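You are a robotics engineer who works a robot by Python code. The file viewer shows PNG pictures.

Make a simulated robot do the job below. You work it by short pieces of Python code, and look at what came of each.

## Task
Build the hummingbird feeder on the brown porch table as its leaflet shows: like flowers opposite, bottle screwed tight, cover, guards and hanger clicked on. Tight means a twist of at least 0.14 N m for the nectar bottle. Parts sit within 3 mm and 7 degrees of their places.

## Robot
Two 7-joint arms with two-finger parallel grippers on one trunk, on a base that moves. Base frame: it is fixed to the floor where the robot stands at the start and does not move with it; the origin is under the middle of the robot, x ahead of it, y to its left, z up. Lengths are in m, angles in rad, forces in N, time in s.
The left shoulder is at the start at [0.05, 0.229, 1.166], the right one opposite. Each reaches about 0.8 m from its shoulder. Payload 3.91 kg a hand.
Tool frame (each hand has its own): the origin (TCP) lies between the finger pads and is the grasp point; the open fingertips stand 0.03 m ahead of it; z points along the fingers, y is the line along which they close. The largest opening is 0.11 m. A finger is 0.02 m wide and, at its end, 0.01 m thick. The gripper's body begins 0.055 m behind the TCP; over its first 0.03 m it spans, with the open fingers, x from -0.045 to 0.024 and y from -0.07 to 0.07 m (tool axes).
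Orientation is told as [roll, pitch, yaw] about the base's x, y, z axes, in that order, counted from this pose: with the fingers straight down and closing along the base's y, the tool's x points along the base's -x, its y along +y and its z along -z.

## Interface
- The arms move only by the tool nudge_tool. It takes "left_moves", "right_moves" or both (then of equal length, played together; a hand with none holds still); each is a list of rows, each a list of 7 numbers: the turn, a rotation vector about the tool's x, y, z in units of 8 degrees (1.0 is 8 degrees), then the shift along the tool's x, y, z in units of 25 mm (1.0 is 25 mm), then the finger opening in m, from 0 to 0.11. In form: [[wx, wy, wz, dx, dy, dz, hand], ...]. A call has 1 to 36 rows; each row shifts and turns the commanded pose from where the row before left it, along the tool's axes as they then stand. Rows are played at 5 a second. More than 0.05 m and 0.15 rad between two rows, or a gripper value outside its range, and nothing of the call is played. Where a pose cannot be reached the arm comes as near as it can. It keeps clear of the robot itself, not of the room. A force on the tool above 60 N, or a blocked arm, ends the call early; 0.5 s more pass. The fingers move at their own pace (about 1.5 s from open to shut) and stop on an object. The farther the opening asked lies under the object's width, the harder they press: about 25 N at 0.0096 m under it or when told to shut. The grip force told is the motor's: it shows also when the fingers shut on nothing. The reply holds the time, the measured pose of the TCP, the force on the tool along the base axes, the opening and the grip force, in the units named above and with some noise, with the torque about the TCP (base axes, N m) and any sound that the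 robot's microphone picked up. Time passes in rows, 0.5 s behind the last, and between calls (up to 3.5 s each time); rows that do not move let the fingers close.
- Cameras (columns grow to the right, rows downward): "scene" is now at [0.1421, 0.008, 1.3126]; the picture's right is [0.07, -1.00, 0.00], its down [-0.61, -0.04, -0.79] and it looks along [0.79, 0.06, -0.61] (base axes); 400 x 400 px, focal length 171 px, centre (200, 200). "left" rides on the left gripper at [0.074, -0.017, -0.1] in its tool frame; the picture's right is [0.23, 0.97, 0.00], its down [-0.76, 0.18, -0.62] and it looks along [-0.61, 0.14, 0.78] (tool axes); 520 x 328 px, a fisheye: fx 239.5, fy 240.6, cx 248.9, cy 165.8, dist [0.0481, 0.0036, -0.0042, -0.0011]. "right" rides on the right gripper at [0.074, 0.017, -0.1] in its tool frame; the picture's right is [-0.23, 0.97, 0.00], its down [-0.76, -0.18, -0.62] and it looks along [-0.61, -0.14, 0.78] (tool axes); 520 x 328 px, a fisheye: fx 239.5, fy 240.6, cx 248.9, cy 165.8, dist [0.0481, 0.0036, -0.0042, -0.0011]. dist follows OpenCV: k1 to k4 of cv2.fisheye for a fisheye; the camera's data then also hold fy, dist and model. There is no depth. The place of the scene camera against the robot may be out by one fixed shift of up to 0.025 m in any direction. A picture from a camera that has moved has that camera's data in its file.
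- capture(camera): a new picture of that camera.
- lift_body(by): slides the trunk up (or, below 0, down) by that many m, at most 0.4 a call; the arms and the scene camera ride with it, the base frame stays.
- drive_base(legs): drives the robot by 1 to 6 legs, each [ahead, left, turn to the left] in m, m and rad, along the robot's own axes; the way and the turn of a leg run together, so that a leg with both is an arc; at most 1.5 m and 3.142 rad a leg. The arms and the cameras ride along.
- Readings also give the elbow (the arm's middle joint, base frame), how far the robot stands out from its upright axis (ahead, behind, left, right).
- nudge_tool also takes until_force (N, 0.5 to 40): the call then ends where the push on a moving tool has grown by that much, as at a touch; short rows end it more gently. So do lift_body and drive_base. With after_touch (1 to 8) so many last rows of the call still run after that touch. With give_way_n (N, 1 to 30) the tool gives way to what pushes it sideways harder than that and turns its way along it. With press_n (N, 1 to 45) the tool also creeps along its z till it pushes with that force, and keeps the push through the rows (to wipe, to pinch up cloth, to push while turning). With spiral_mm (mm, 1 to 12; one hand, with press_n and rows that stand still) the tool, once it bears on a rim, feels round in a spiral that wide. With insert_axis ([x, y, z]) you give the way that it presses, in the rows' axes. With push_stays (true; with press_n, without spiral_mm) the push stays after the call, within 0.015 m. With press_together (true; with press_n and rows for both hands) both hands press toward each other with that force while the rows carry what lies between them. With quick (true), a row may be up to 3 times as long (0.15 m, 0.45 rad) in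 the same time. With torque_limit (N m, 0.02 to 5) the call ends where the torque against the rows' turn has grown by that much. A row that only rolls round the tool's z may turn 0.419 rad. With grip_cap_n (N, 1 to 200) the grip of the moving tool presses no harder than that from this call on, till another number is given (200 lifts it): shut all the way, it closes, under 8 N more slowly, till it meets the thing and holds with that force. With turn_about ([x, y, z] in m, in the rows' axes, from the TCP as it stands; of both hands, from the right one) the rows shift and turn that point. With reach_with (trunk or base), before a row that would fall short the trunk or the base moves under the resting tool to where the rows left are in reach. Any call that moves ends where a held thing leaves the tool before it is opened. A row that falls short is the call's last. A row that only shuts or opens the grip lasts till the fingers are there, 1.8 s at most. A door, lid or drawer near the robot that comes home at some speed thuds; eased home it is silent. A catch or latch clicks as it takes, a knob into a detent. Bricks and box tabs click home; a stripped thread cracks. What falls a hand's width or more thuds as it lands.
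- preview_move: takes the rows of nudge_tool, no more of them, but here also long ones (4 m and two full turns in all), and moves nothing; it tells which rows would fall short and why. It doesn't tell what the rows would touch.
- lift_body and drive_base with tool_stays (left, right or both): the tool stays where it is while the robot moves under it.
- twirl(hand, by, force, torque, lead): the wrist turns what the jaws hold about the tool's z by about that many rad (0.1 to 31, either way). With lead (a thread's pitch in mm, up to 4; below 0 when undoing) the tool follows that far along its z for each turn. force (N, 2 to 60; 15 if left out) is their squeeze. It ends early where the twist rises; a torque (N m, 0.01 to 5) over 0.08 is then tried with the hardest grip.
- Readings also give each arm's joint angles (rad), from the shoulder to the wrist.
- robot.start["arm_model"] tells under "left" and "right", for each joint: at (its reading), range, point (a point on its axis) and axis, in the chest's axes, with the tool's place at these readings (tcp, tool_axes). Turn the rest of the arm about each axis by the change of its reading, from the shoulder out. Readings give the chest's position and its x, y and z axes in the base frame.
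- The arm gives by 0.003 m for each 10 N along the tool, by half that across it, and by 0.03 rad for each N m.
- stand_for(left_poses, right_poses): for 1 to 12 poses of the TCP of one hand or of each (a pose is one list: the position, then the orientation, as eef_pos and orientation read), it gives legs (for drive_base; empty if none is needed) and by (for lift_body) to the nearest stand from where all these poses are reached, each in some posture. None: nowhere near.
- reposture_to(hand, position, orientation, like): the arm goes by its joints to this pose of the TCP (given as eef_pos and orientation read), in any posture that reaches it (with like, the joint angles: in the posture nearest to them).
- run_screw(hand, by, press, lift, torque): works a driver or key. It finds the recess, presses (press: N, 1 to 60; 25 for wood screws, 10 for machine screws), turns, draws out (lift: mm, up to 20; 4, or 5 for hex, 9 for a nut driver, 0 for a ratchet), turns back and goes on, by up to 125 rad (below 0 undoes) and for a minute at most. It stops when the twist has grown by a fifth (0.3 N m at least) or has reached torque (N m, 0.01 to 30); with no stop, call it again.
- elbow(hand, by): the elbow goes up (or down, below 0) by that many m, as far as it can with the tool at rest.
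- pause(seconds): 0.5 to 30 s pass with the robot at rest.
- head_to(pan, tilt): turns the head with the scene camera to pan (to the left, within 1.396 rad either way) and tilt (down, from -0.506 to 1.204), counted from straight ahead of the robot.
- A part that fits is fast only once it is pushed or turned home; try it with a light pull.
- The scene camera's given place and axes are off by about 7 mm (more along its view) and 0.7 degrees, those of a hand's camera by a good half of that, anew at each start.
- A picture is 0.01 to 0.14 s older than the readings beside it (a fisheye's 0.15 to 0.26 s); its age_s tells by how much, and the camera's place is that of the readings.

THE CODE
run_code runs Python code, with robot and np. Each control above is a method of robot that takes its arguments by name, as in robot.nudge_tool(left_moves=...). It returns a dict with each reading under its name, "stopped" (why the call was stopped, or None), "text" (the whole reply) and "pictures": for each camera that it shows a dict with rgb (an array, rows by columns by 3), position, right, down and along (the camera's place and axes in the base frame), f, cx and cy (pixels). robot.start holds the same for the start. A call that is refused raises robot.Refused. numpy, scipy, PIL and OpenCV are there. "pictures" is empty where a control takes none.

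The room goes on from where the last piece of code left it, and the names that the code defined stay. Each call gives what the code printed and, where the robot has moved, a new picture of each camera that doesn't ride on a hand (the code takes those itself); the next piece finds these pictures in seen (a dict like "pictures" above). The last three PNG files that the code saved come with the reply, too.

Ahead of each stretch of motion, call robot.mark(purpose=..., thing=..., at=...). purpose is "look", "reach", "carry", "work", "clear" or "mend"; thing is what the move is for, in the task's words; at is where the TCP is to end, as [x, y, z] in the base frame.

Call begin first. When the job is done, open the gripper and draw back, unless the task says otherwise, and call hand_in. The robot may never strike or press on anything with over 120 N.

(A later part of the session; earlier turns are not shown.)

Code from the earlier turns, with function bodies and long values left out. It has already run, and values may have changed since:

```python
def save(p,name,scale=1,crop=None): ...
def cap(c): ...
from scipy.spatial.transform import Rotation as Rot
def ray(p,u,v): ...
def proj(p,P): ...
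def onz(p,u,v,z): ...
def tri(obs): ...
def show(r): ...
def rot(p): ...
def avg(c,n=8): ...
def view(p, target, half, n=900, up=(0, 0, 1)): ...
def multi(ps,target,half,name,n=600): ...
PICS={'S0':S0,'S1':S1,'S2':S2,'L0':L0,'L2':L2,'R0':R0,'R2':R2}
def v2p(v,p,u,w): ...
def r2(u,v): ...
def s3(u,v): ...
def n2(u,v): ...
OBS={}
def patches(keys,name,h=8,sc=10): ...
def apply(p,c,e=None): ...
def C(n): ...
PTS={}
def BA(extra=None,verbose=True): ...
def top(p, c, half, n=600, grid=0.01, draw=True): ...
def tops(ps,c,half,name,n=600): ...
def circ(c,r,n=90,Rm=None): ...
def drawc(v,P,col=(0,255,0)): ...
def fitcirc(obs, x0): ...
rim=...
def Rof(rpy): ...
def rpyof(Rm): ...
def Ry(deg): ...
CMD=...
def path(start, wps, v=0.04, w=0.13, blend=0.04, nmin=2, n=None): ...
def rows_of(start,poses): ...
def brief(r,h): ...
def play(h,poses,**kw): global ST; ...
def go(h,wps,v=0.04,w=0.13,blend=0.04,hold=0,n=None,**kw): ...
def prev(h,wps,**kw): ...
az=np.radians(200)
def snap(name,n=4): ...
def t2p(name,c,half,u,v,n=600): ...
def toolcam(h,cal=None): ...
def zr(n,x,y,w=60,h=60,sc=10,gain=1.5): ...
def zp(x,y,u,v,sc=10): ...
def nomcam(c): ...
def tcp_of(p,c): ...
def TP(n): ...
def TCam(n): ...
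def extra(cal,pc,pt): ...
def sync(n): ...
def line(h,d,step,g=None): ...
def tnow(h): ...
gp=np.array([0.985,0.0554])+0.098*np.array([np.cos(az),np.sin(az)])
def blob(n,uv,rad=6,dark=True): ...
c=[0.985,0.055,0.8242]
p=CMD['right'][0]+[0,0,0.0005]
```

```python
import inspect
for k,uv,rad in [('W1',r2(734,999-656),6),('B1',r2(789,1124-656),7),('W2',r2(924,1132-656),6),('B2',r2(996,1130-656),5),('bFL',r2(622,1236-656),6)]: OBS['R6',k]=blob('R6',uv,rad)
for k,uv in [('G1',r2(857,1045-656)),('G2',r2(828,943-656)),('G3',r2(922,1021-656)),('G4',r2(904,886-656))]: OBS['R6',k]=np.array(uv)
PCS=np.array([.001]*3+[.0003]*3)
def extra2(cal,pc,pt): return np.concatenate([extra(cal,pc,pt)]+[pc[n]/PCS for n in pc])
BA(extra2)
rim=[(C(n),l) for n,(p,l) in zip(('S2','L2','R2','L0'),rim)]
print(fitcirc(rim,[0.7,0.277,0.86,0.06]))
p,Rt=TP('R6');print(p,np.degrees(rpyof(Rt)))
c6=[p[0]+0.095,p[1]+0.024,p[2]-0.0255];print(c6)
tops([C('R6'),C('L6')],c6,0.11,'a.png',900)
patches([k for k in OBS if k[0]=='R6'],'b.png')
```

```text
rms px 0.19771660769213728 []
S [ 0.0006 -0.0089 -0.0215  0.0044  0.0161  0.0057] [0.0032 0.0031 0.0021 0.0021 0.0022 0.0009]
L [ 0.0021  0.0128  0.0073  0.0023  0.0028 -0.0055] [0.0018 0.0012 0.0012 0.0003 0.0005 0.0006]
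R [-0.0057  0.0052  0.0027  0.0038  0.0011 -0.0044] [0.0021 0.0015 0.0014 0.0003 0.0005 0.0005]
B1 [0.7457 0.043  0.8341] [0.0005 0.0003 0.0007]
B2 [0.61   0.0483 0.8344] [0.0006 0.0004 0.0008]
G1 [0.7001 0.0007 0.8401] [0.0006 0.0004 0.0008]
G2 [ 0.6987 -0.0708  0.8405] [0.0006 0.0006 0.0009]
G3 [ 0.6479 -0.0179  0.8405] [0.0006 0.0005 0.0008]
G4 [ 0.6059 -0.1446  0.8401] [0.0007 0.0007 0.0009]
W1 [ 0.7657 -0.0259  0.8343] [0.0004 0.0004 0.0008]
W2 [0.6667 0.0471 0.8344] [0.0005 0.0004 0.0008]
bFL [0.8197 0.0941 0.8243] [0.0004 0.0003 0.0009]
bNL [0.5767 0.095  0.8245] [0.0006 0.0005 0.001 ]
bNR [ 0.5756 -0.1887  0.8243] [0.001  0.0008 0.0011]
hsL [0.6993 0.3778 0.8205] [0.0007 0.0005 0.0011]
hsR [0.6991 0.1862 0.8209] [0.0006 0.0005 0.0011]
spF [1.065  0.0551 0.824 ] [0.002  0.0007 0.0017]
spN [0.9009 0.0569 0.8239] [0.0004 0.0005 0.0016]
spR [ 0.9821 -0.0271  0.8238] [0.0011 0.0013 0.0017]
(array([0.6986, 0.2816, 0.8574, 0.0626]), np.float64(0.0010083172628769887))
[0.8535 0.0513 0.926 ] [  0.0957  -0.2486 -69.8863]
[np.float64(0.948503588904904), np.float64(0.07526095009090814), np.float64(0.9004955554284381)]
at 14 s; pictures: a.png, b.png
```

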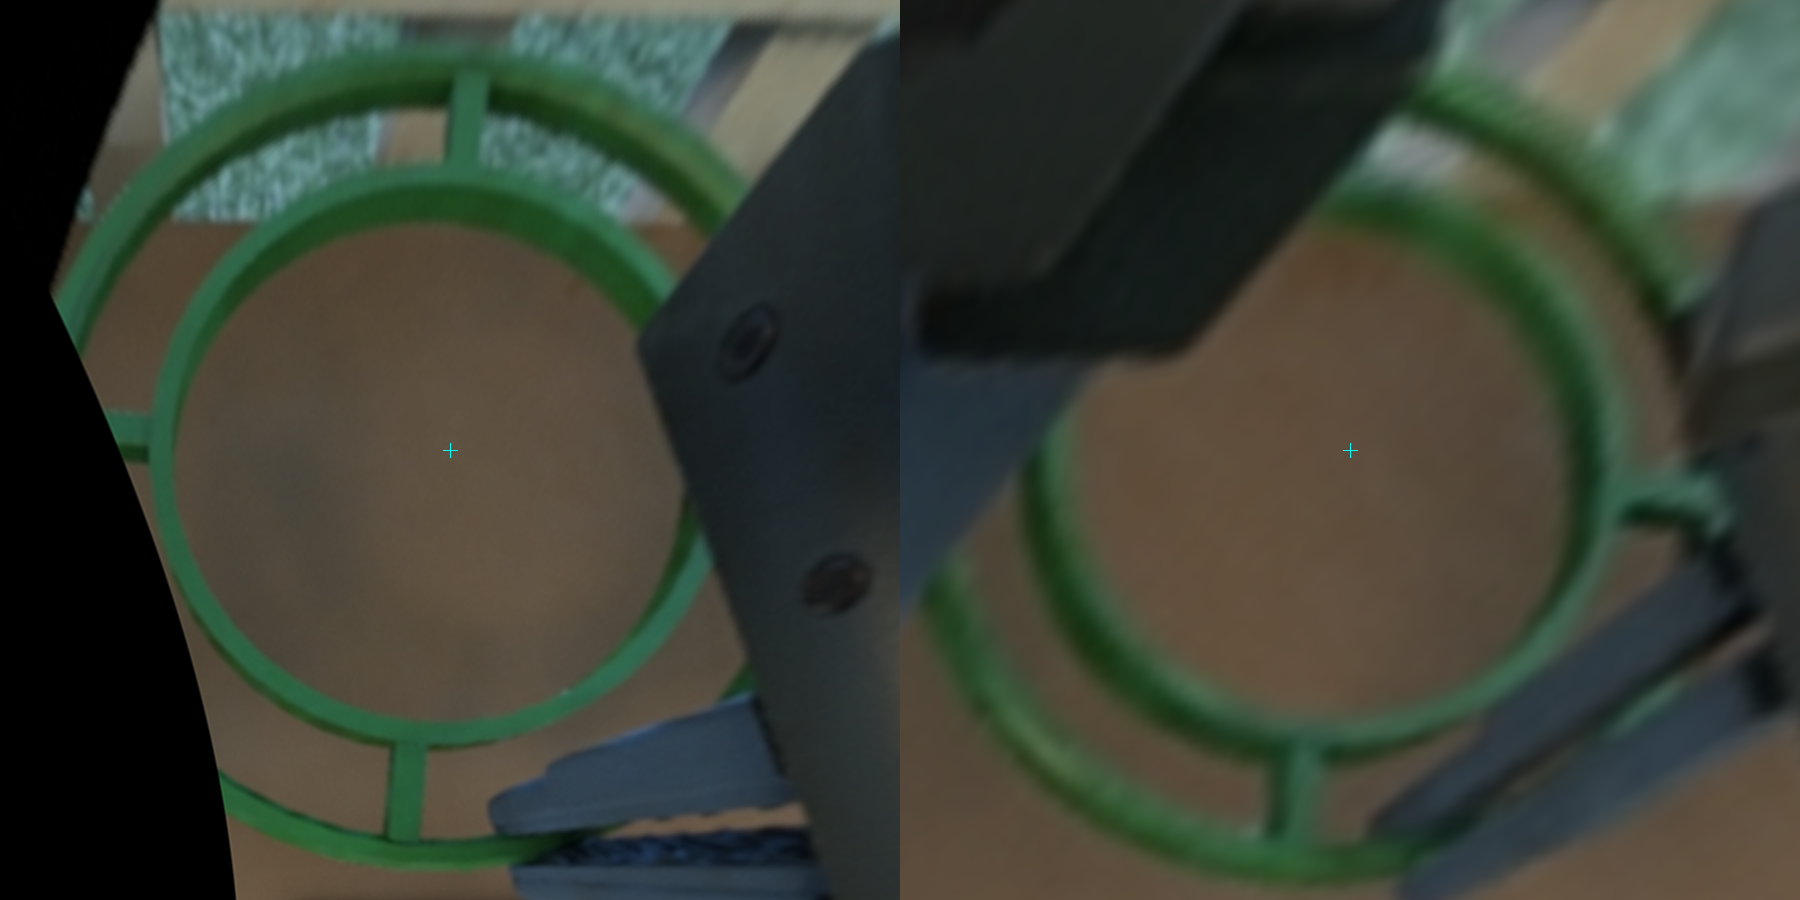

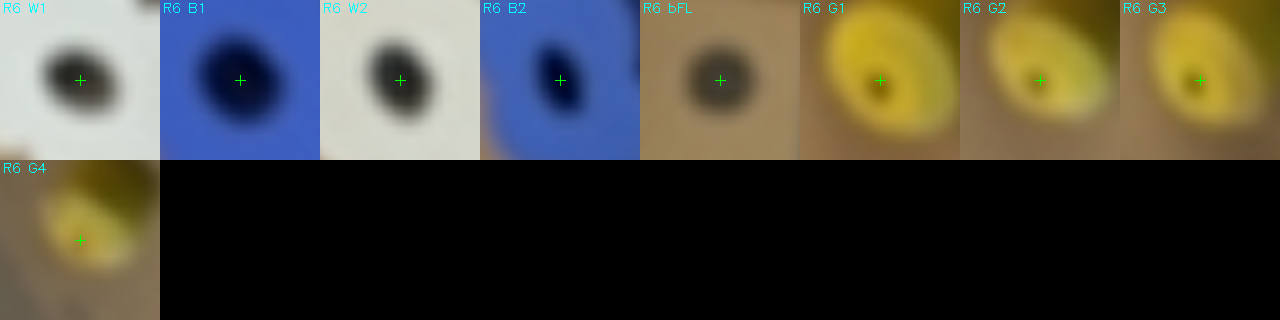

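```python
sync('R6')
p,Rt=TP('R6');ring_t=Rt.T@np.array([0.0938,0.0272,-0.0255]);print(ring_t)
BC=np.array([0.699,0.282])
Rg=Rot.from_euler('z',5.2,degrees=True).as_matrix()@Rt
tg=np.array([*BC,0.904-0.0255])-Rg@ring_t;print(tg)
robot.mark(purpose="carry",thing="green perch ring",at=[float(tg[0]),float(tg[1]),0.87])
r=go('right',[([0.68,0.12,0.93],None,None),([tg[0],tg[1],0.93],Rg,None),(tg,None,None)],v=0.035,blend=0.08)
snap('R7');snap('S7');snap('L7')
save(rot(PICS['R7']),'r.png',2)
tops([C('R7'),C('L7')],[*BC,0.8574],0.11,'a.png',900)
p,Rt=TP('R7');cr=p+Rt@ring_t;print(p,cr)
tops([C('R7'),C('L7')],cr,0.11,'b.png',900)
```

```text
sync right [ 0.0017 -0.0015  0.0004] [-0.0192 -0.0955  0.1523]
[-0.0066  0.0974  0.0257]
[0.6081 0.2464 0.904 ]
right t 16.7 pos [0.6087 0.2456 0.905 ] cmd [0.6081 0.2464 0.904 ] rpy [ -0.17   0.11 -65.03] F [0.3, -0.3, 0.5] T [-0.01, 0.02, -0.03] w 0.0065 gf 24.6 stopped None
   > right joints allow a turn about the tool's z of: [3.491, -2.618]
[0.6064 0.2464 0.9052] [0.6974 0.2816 0.8794]
at 17 s; pictures: scene, r.png, a.png, b.png
```

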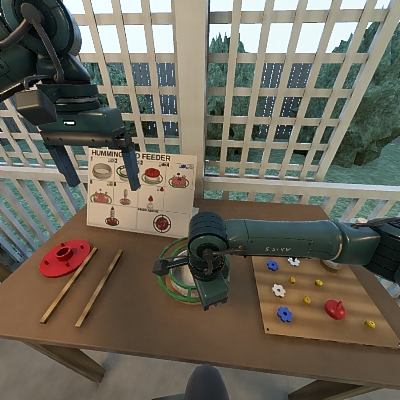

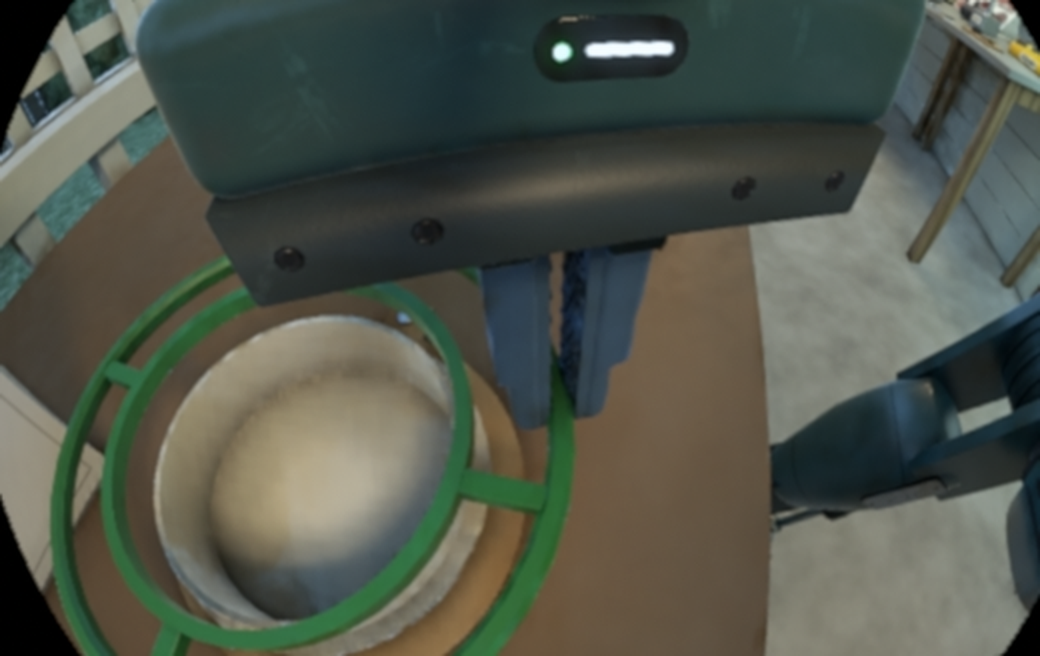

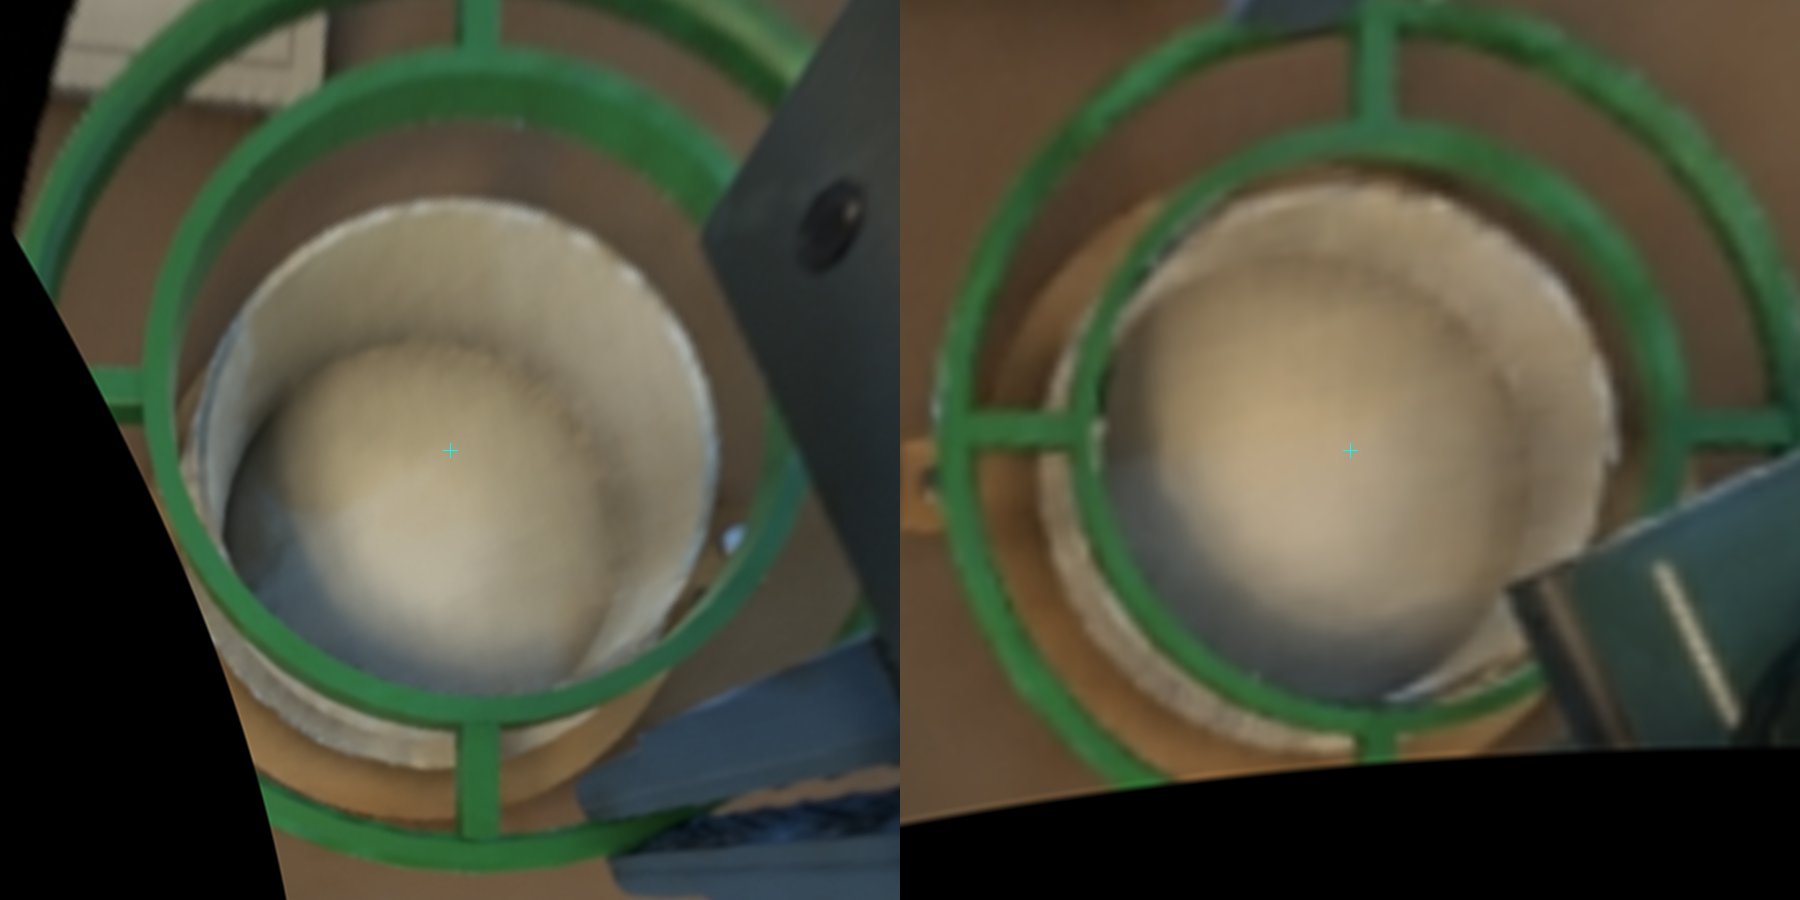

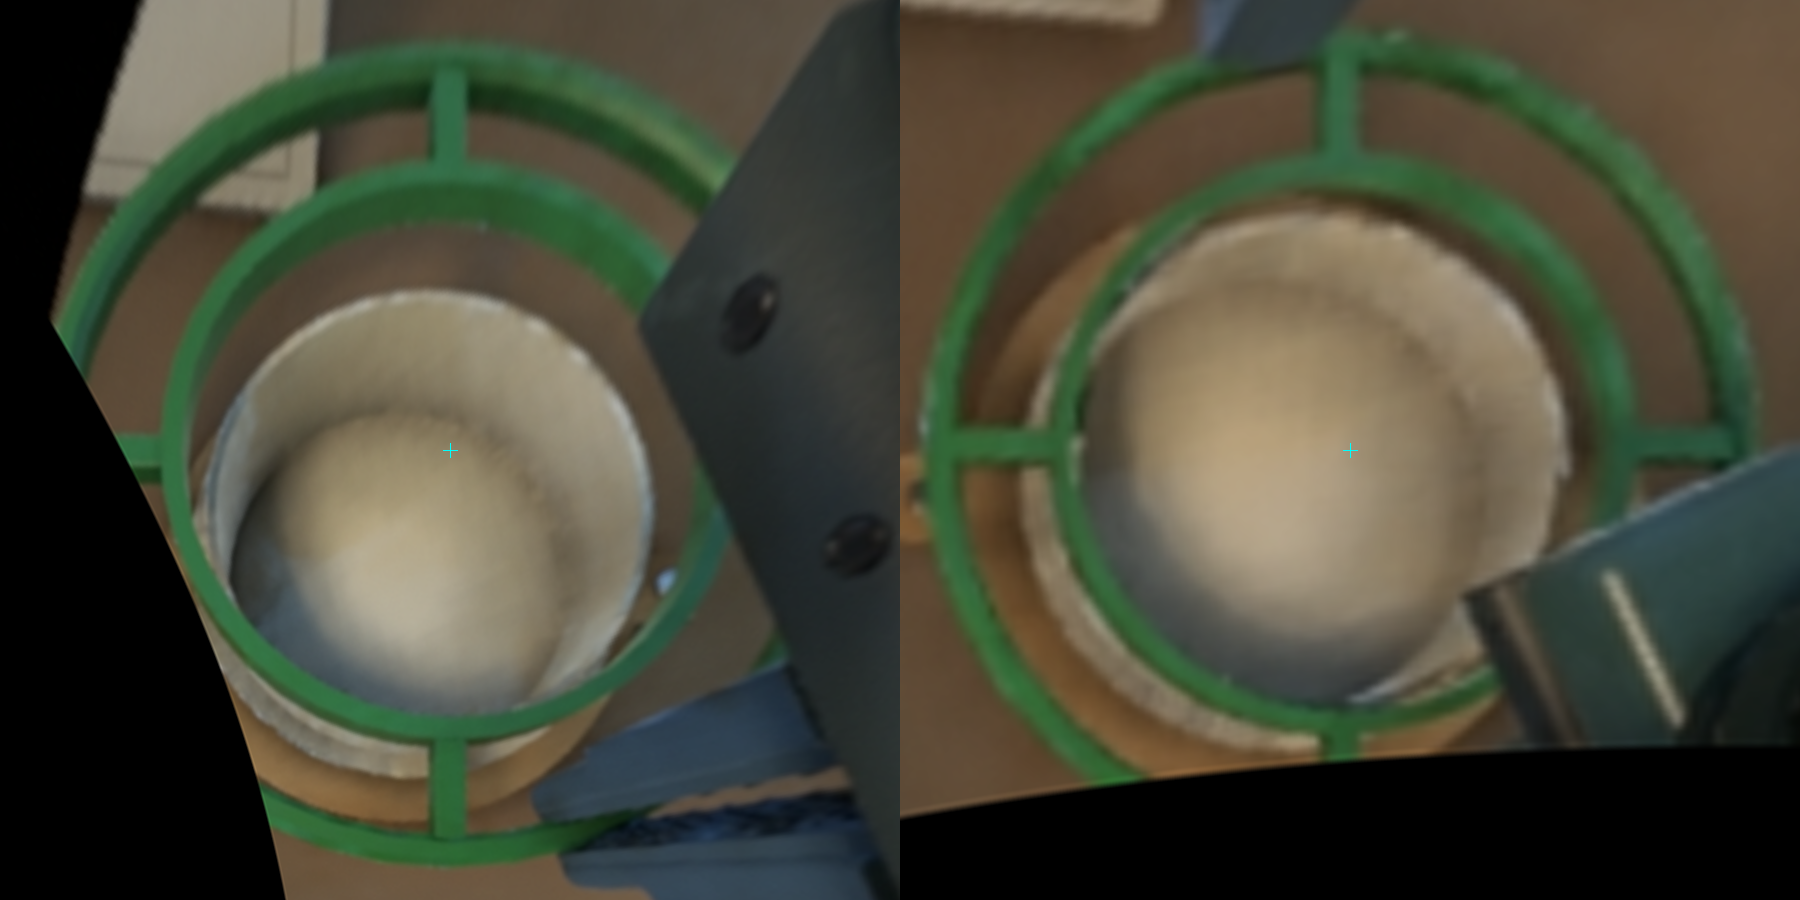

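```python
sync('R7')
p,Rm,g=CMD['right']
ps=[(p+[0.0003,-0.001,-0.003],Rm,g),(p+[0.0005,-0.002,-0.006],Rm,g)]
ps+=[(ps[1][0]+[0,0,-0.003*(i+1)],Rm,g) for i in range(14)]
r=play('right',ps,until_force=2.5)
snap('R8');snap('L8');snap('S8')
p,Rt=TP('R8');cr=p+Rt@ring_t;print(p,cr)
save(np.vstack([rot(PICS['R7']),rot(PICS['R8'])]),'r.png',2)
tops([C('R8'),C('L8')],cr,0.11,'b.png',900)
```

```text
sync right [-0.0017 -0.      0.0012] [ 0.2065  0.3057 -0.3337]
right t 19.7 pos [0.6088 0.244  0.8719] cmd [0.6088 0.244  0.8719] rpy [ -0.17   0.11 -65.03] F [0.7, 0.8, -0.1] T [0.01, 0.02, 0.01] w 0.0065 gf 24.9 stopped stopped in row 13 (right hand): the force on the tool changed by as much as was asked; the commanded pose now lies on the row's line, as far along as the tool got
   > right joints allow a turn about the tool's z of: [3.491, -2.618]
   > stopped in row 13 (right hand): the force on the tool changed by as much as was asked; the commanded pose now lies on the row's line, as far along as the tool got
[0.6078 0.2448 0.8709] [0.6987 0.28   0.8449]
at 20 s; pictures: scene, r.png, b.png
```

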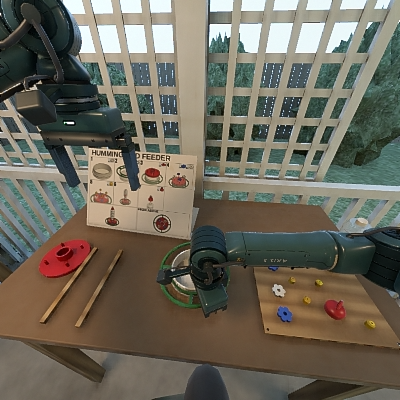

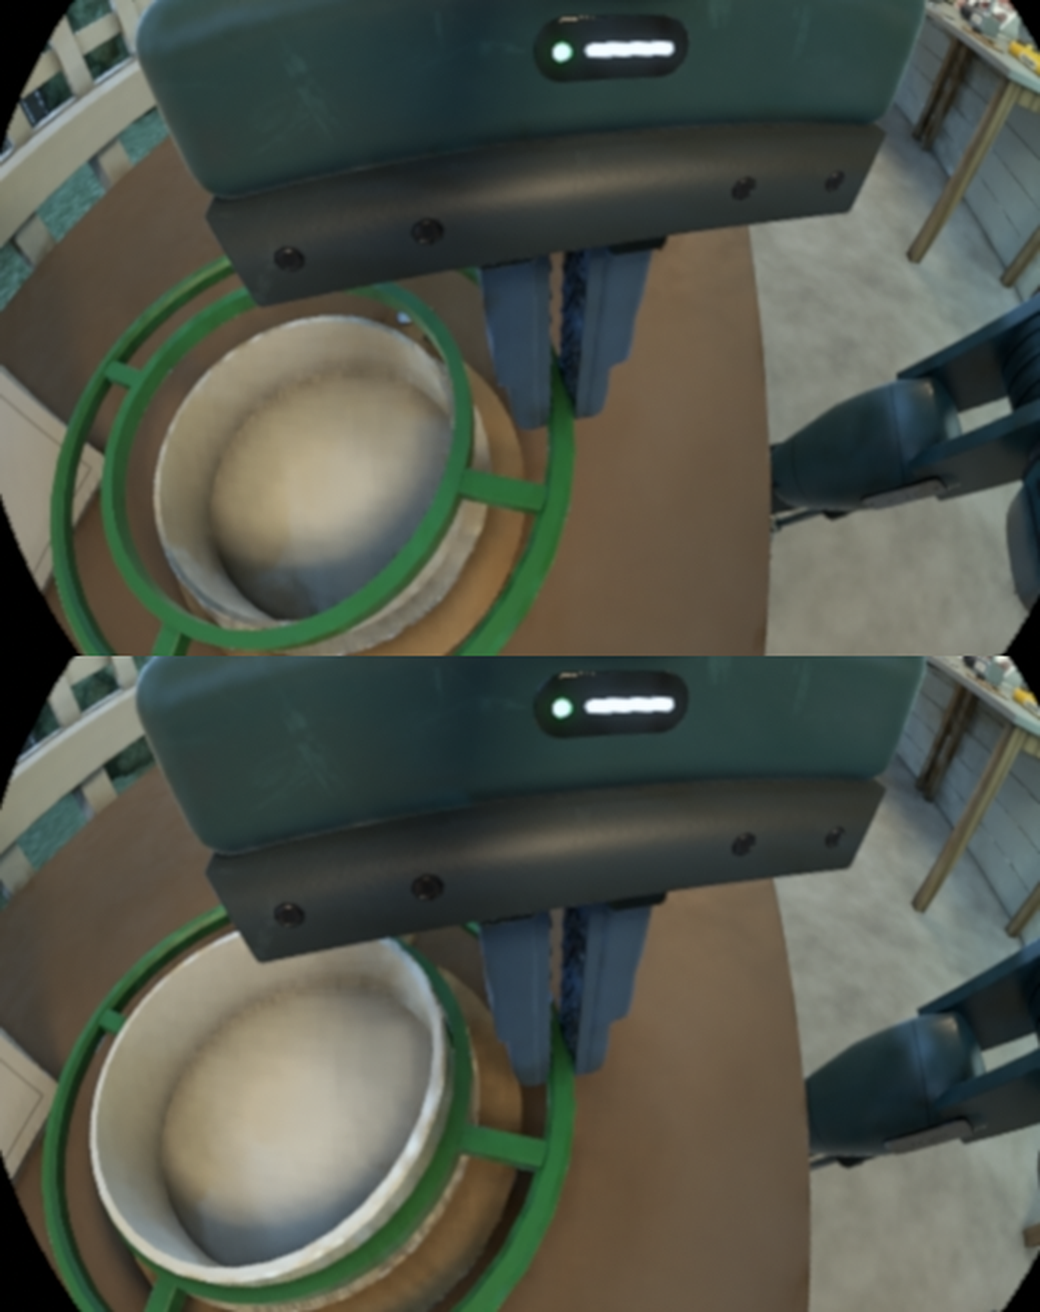

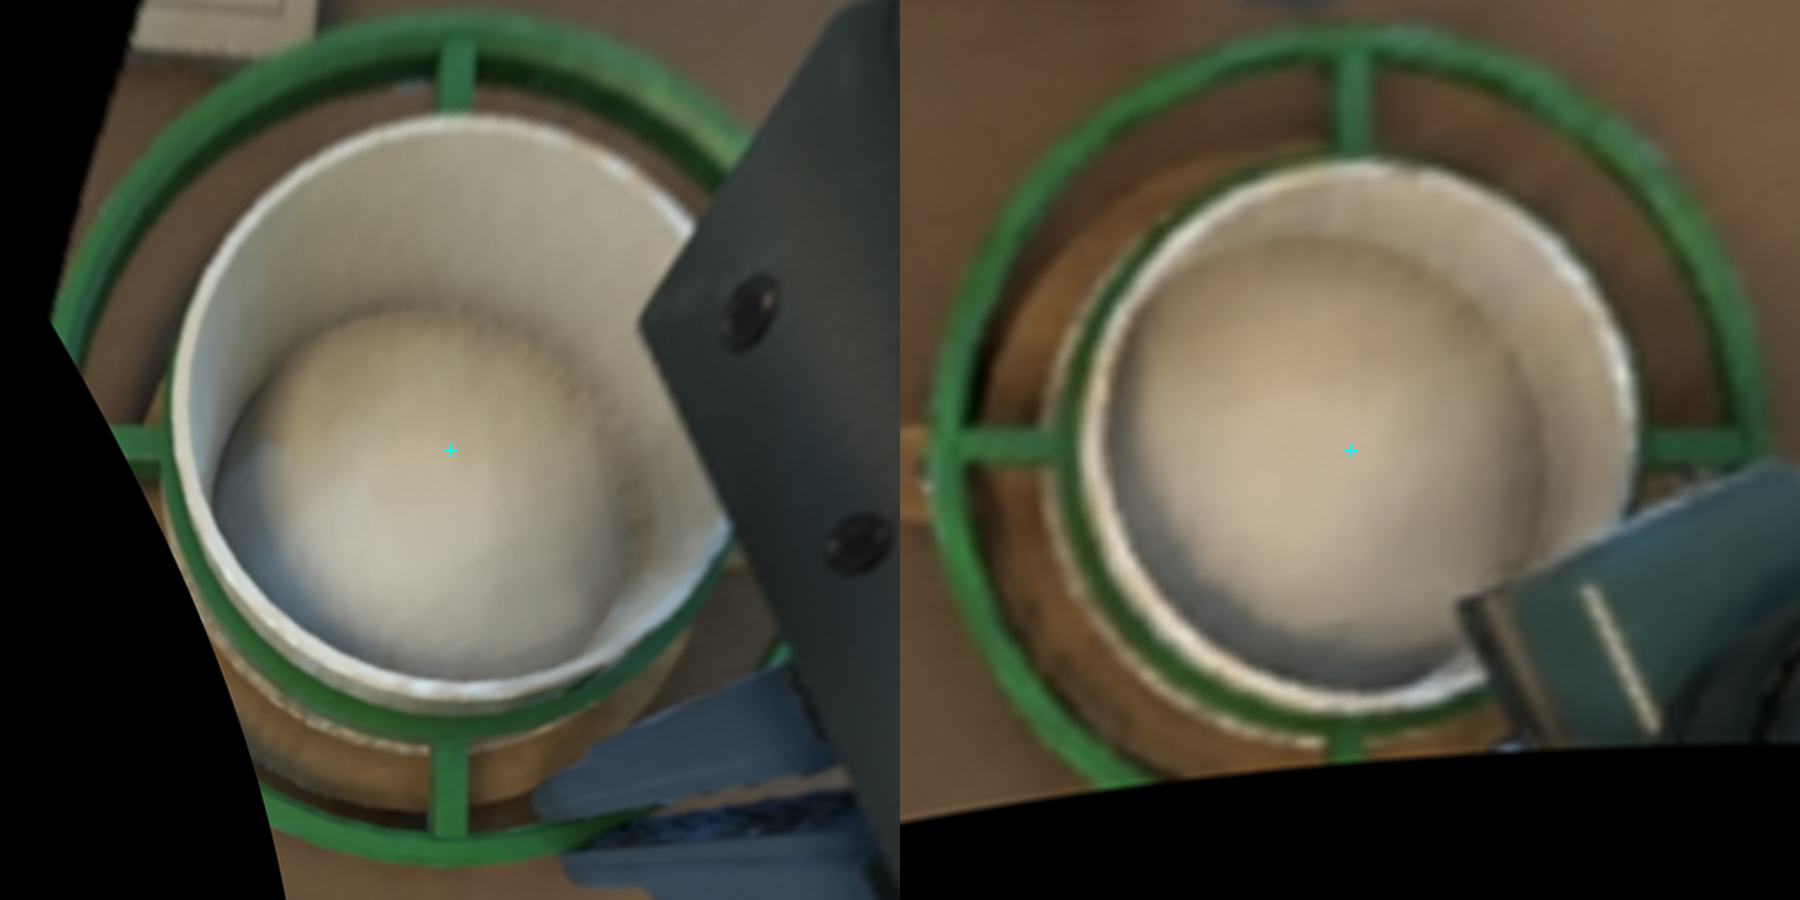

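```python
tops([C('S8'),C('L8')],[0.72,0.70,0.828],0.09,'a.png',800)
save(np.vstack([np.hstack([top(C(n),PTS[k],0.025,400) for k in ('B1','W1','W2','B2')]) for n in ('R6','R2','R4')]),'b.png')
save(view(C('L8'),[0.865,0.41,0.875],0.07,800),'c.png')
```

```text
at 20 s; pictures: a.png, b.png, c.png
```

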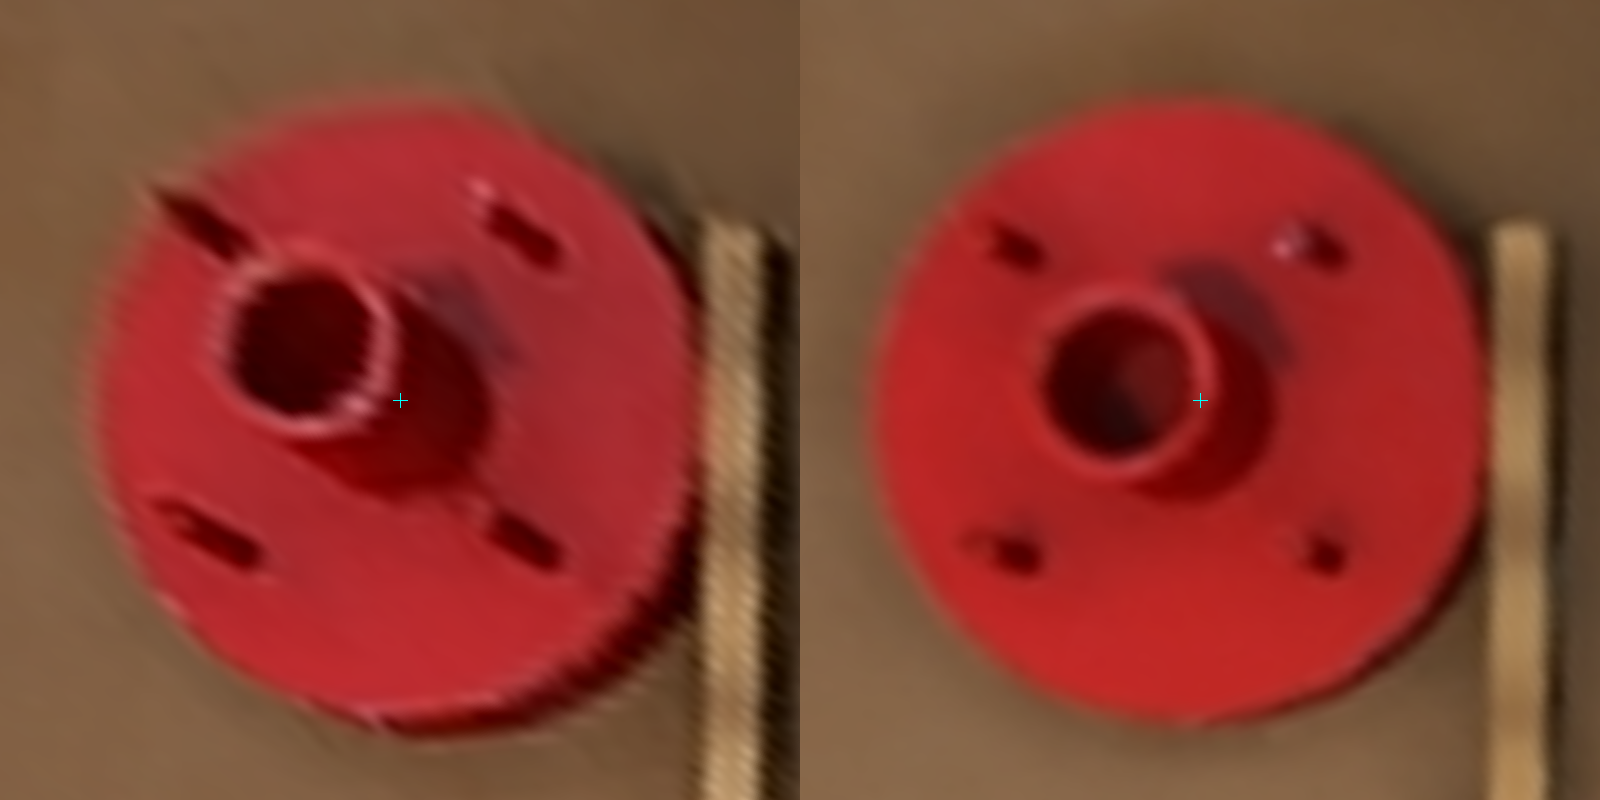

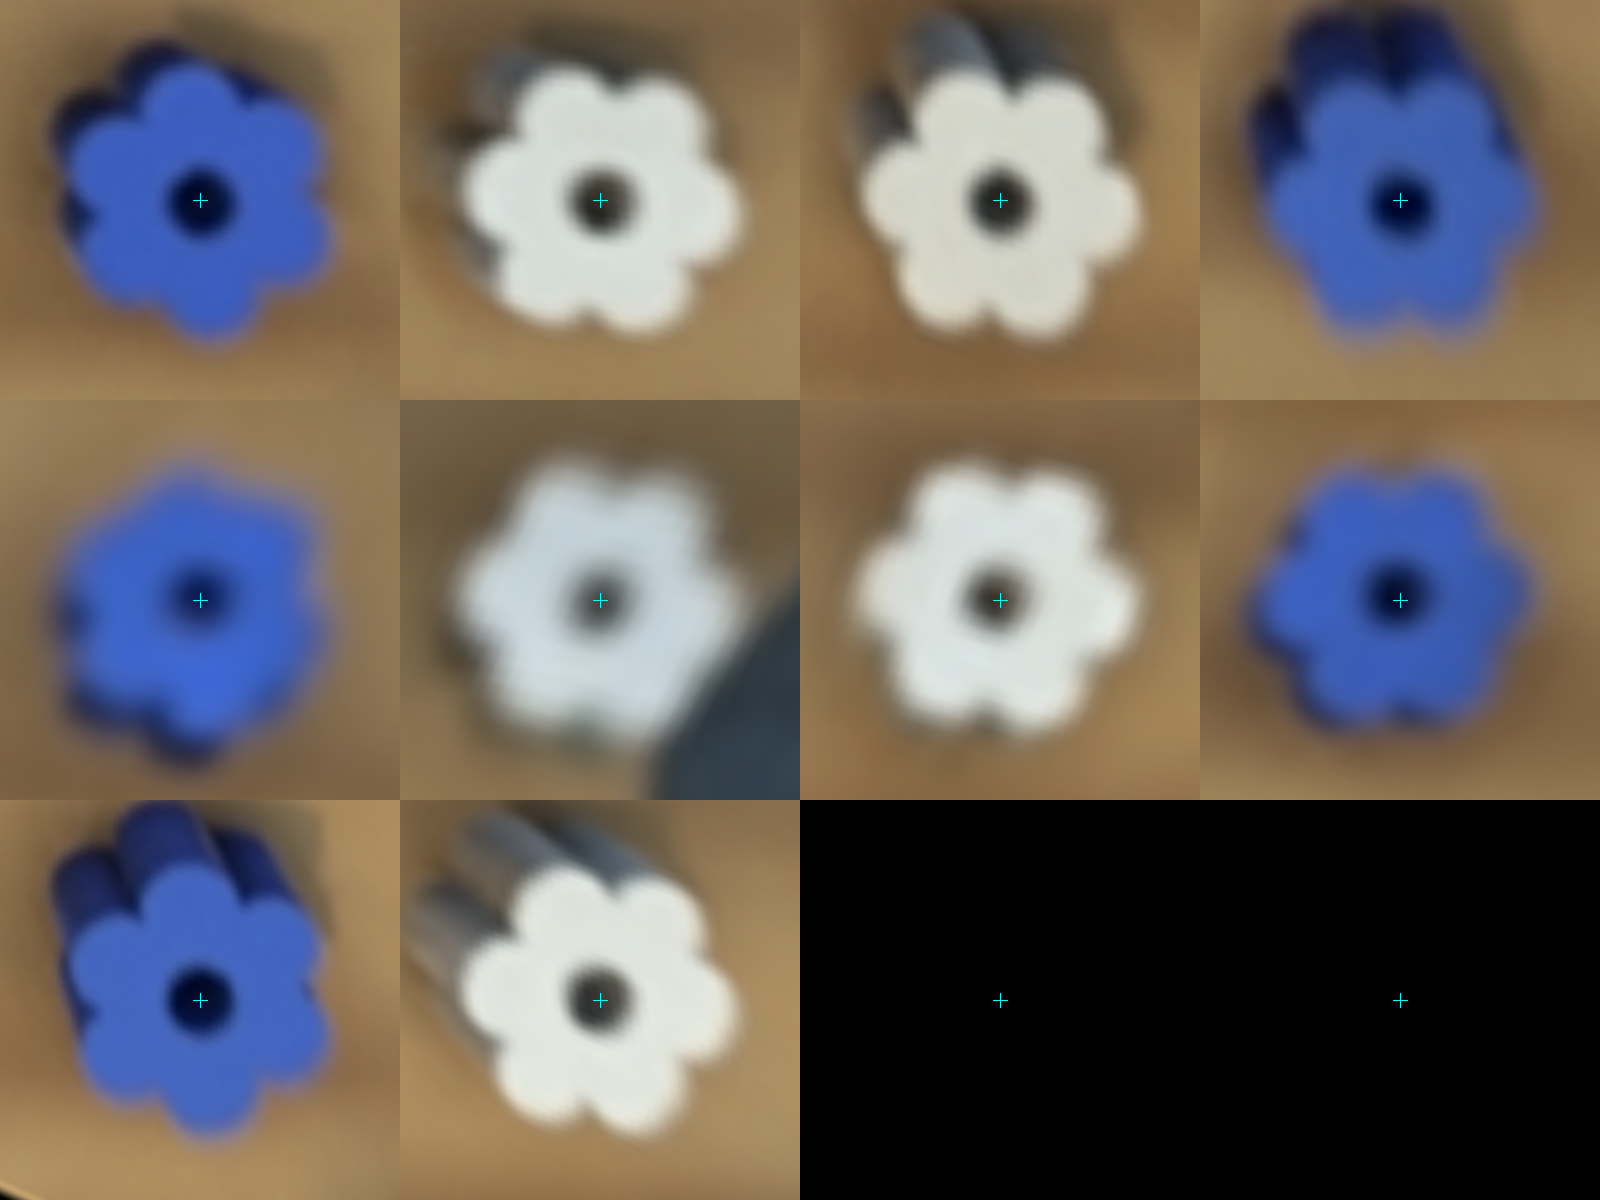

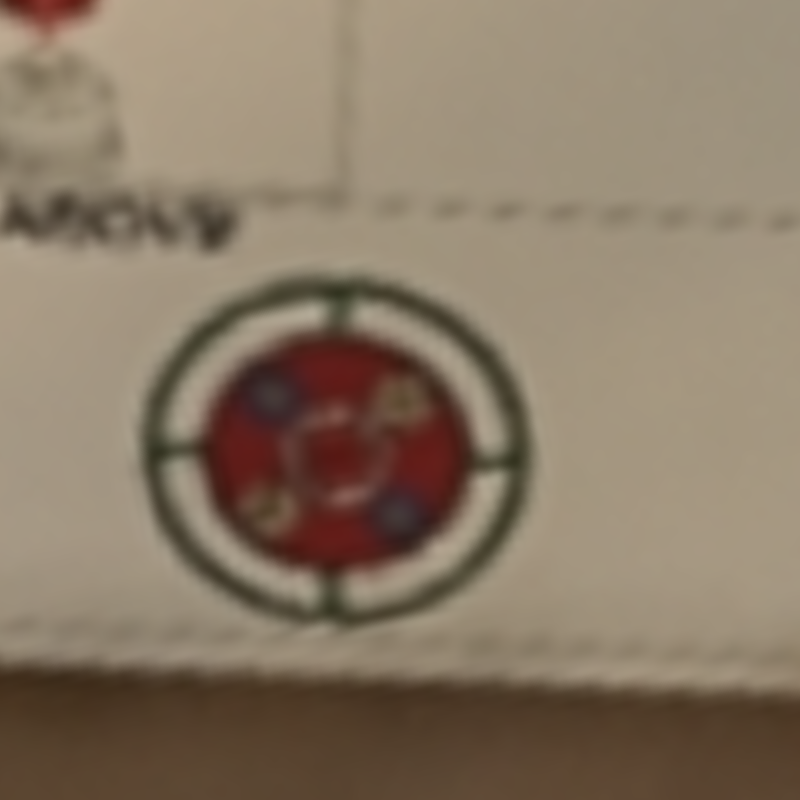

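```python
sync('R8');sync('L8')
robot.mark(purpose="clear",thing="green perch ring",at=[0.63,0.045,0.96])
p,Rm,g=CMD['right']
r=play('right',[(p,Rm,0.018)]*2)
r=go('right',[(p+[0,0,0.03],None,None),(p+[0,-0.01,0.08],None,None),([0.63,0.045,0.96],Ry(4),0.046)],blend=0.04)
robot.mark(purpose="reach",thing="red cover",at=[0.718,0.703,0.862])
wp=[([0.70,0.66,1.03],Ry(75),0.07),([0.718,0.703,0.97],Ry(90),0.056),([0.718,0.703,0.915],None,None)]
q=prev('left',wp)
if 'every row' in q['text']:
    r=go('left',wp)
    snap('R9');snap('L9');snap('S9')
    save(np.vstack([rot(PICS['L9']),rot(PICS['R9'])]),'r.png',2)
    save(np.hstack([top(C('L9'),[0.718,0.703,z],0.08,900) for z in (0.829,0.853)]),'a.png')
    multi([C('S9'),C('R9')],[0.699,0.281,0.845],0.12,'b.png',800)
```

```text
sync right [-0.001   0.0008 -0.001 ] [-0.1295 -0.0571  0.0503]
sync left [0.     0.0018 0.0004] [ 0.108  -0.004  -0.0293]
right t 20.5 pos [0.6089 0.2441 0.8718] cmd [0.6078 0.2448 0.8709] rpy [ -0.17   0.11 -65.03] F [0.0, -0.5, 0.2] T [0.02, -0.02, -0.03] w 0.0177 gf 0.0 stopped None
   > right joints allow a turn about the tool's z of: [3.491, -2.618]
right t 23.5 pos [0.6312 0.0442 0.9614] cmd [0.63  0.045 0.96 ] rpy [ 0.23 -0.29  3.78] F [-0.8, 0.8, 0.4] T [-0.01, -0.02, 0.0] w 0.0453 gf 0.0 stopped None
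   > right joints allow a turn about the tool's z of: [4.887, -1.047]
16 rows: every row is in reach
left t 27.2 pos [0.7178 0.7022 0.9151] cmd [0.718 0.703 0.915] rpy [ 0.29  0.11 90.18] F [-1.1, -0.7, -0.5] T [-0.01, -0.03, 0.03] w 0.0561 gf 0.1 stopped None
   > left joints allow a turn about the tool's z of: [1.571, -4.189]
at 27 s; pictures: scene, r.png, a.png, b.png
```

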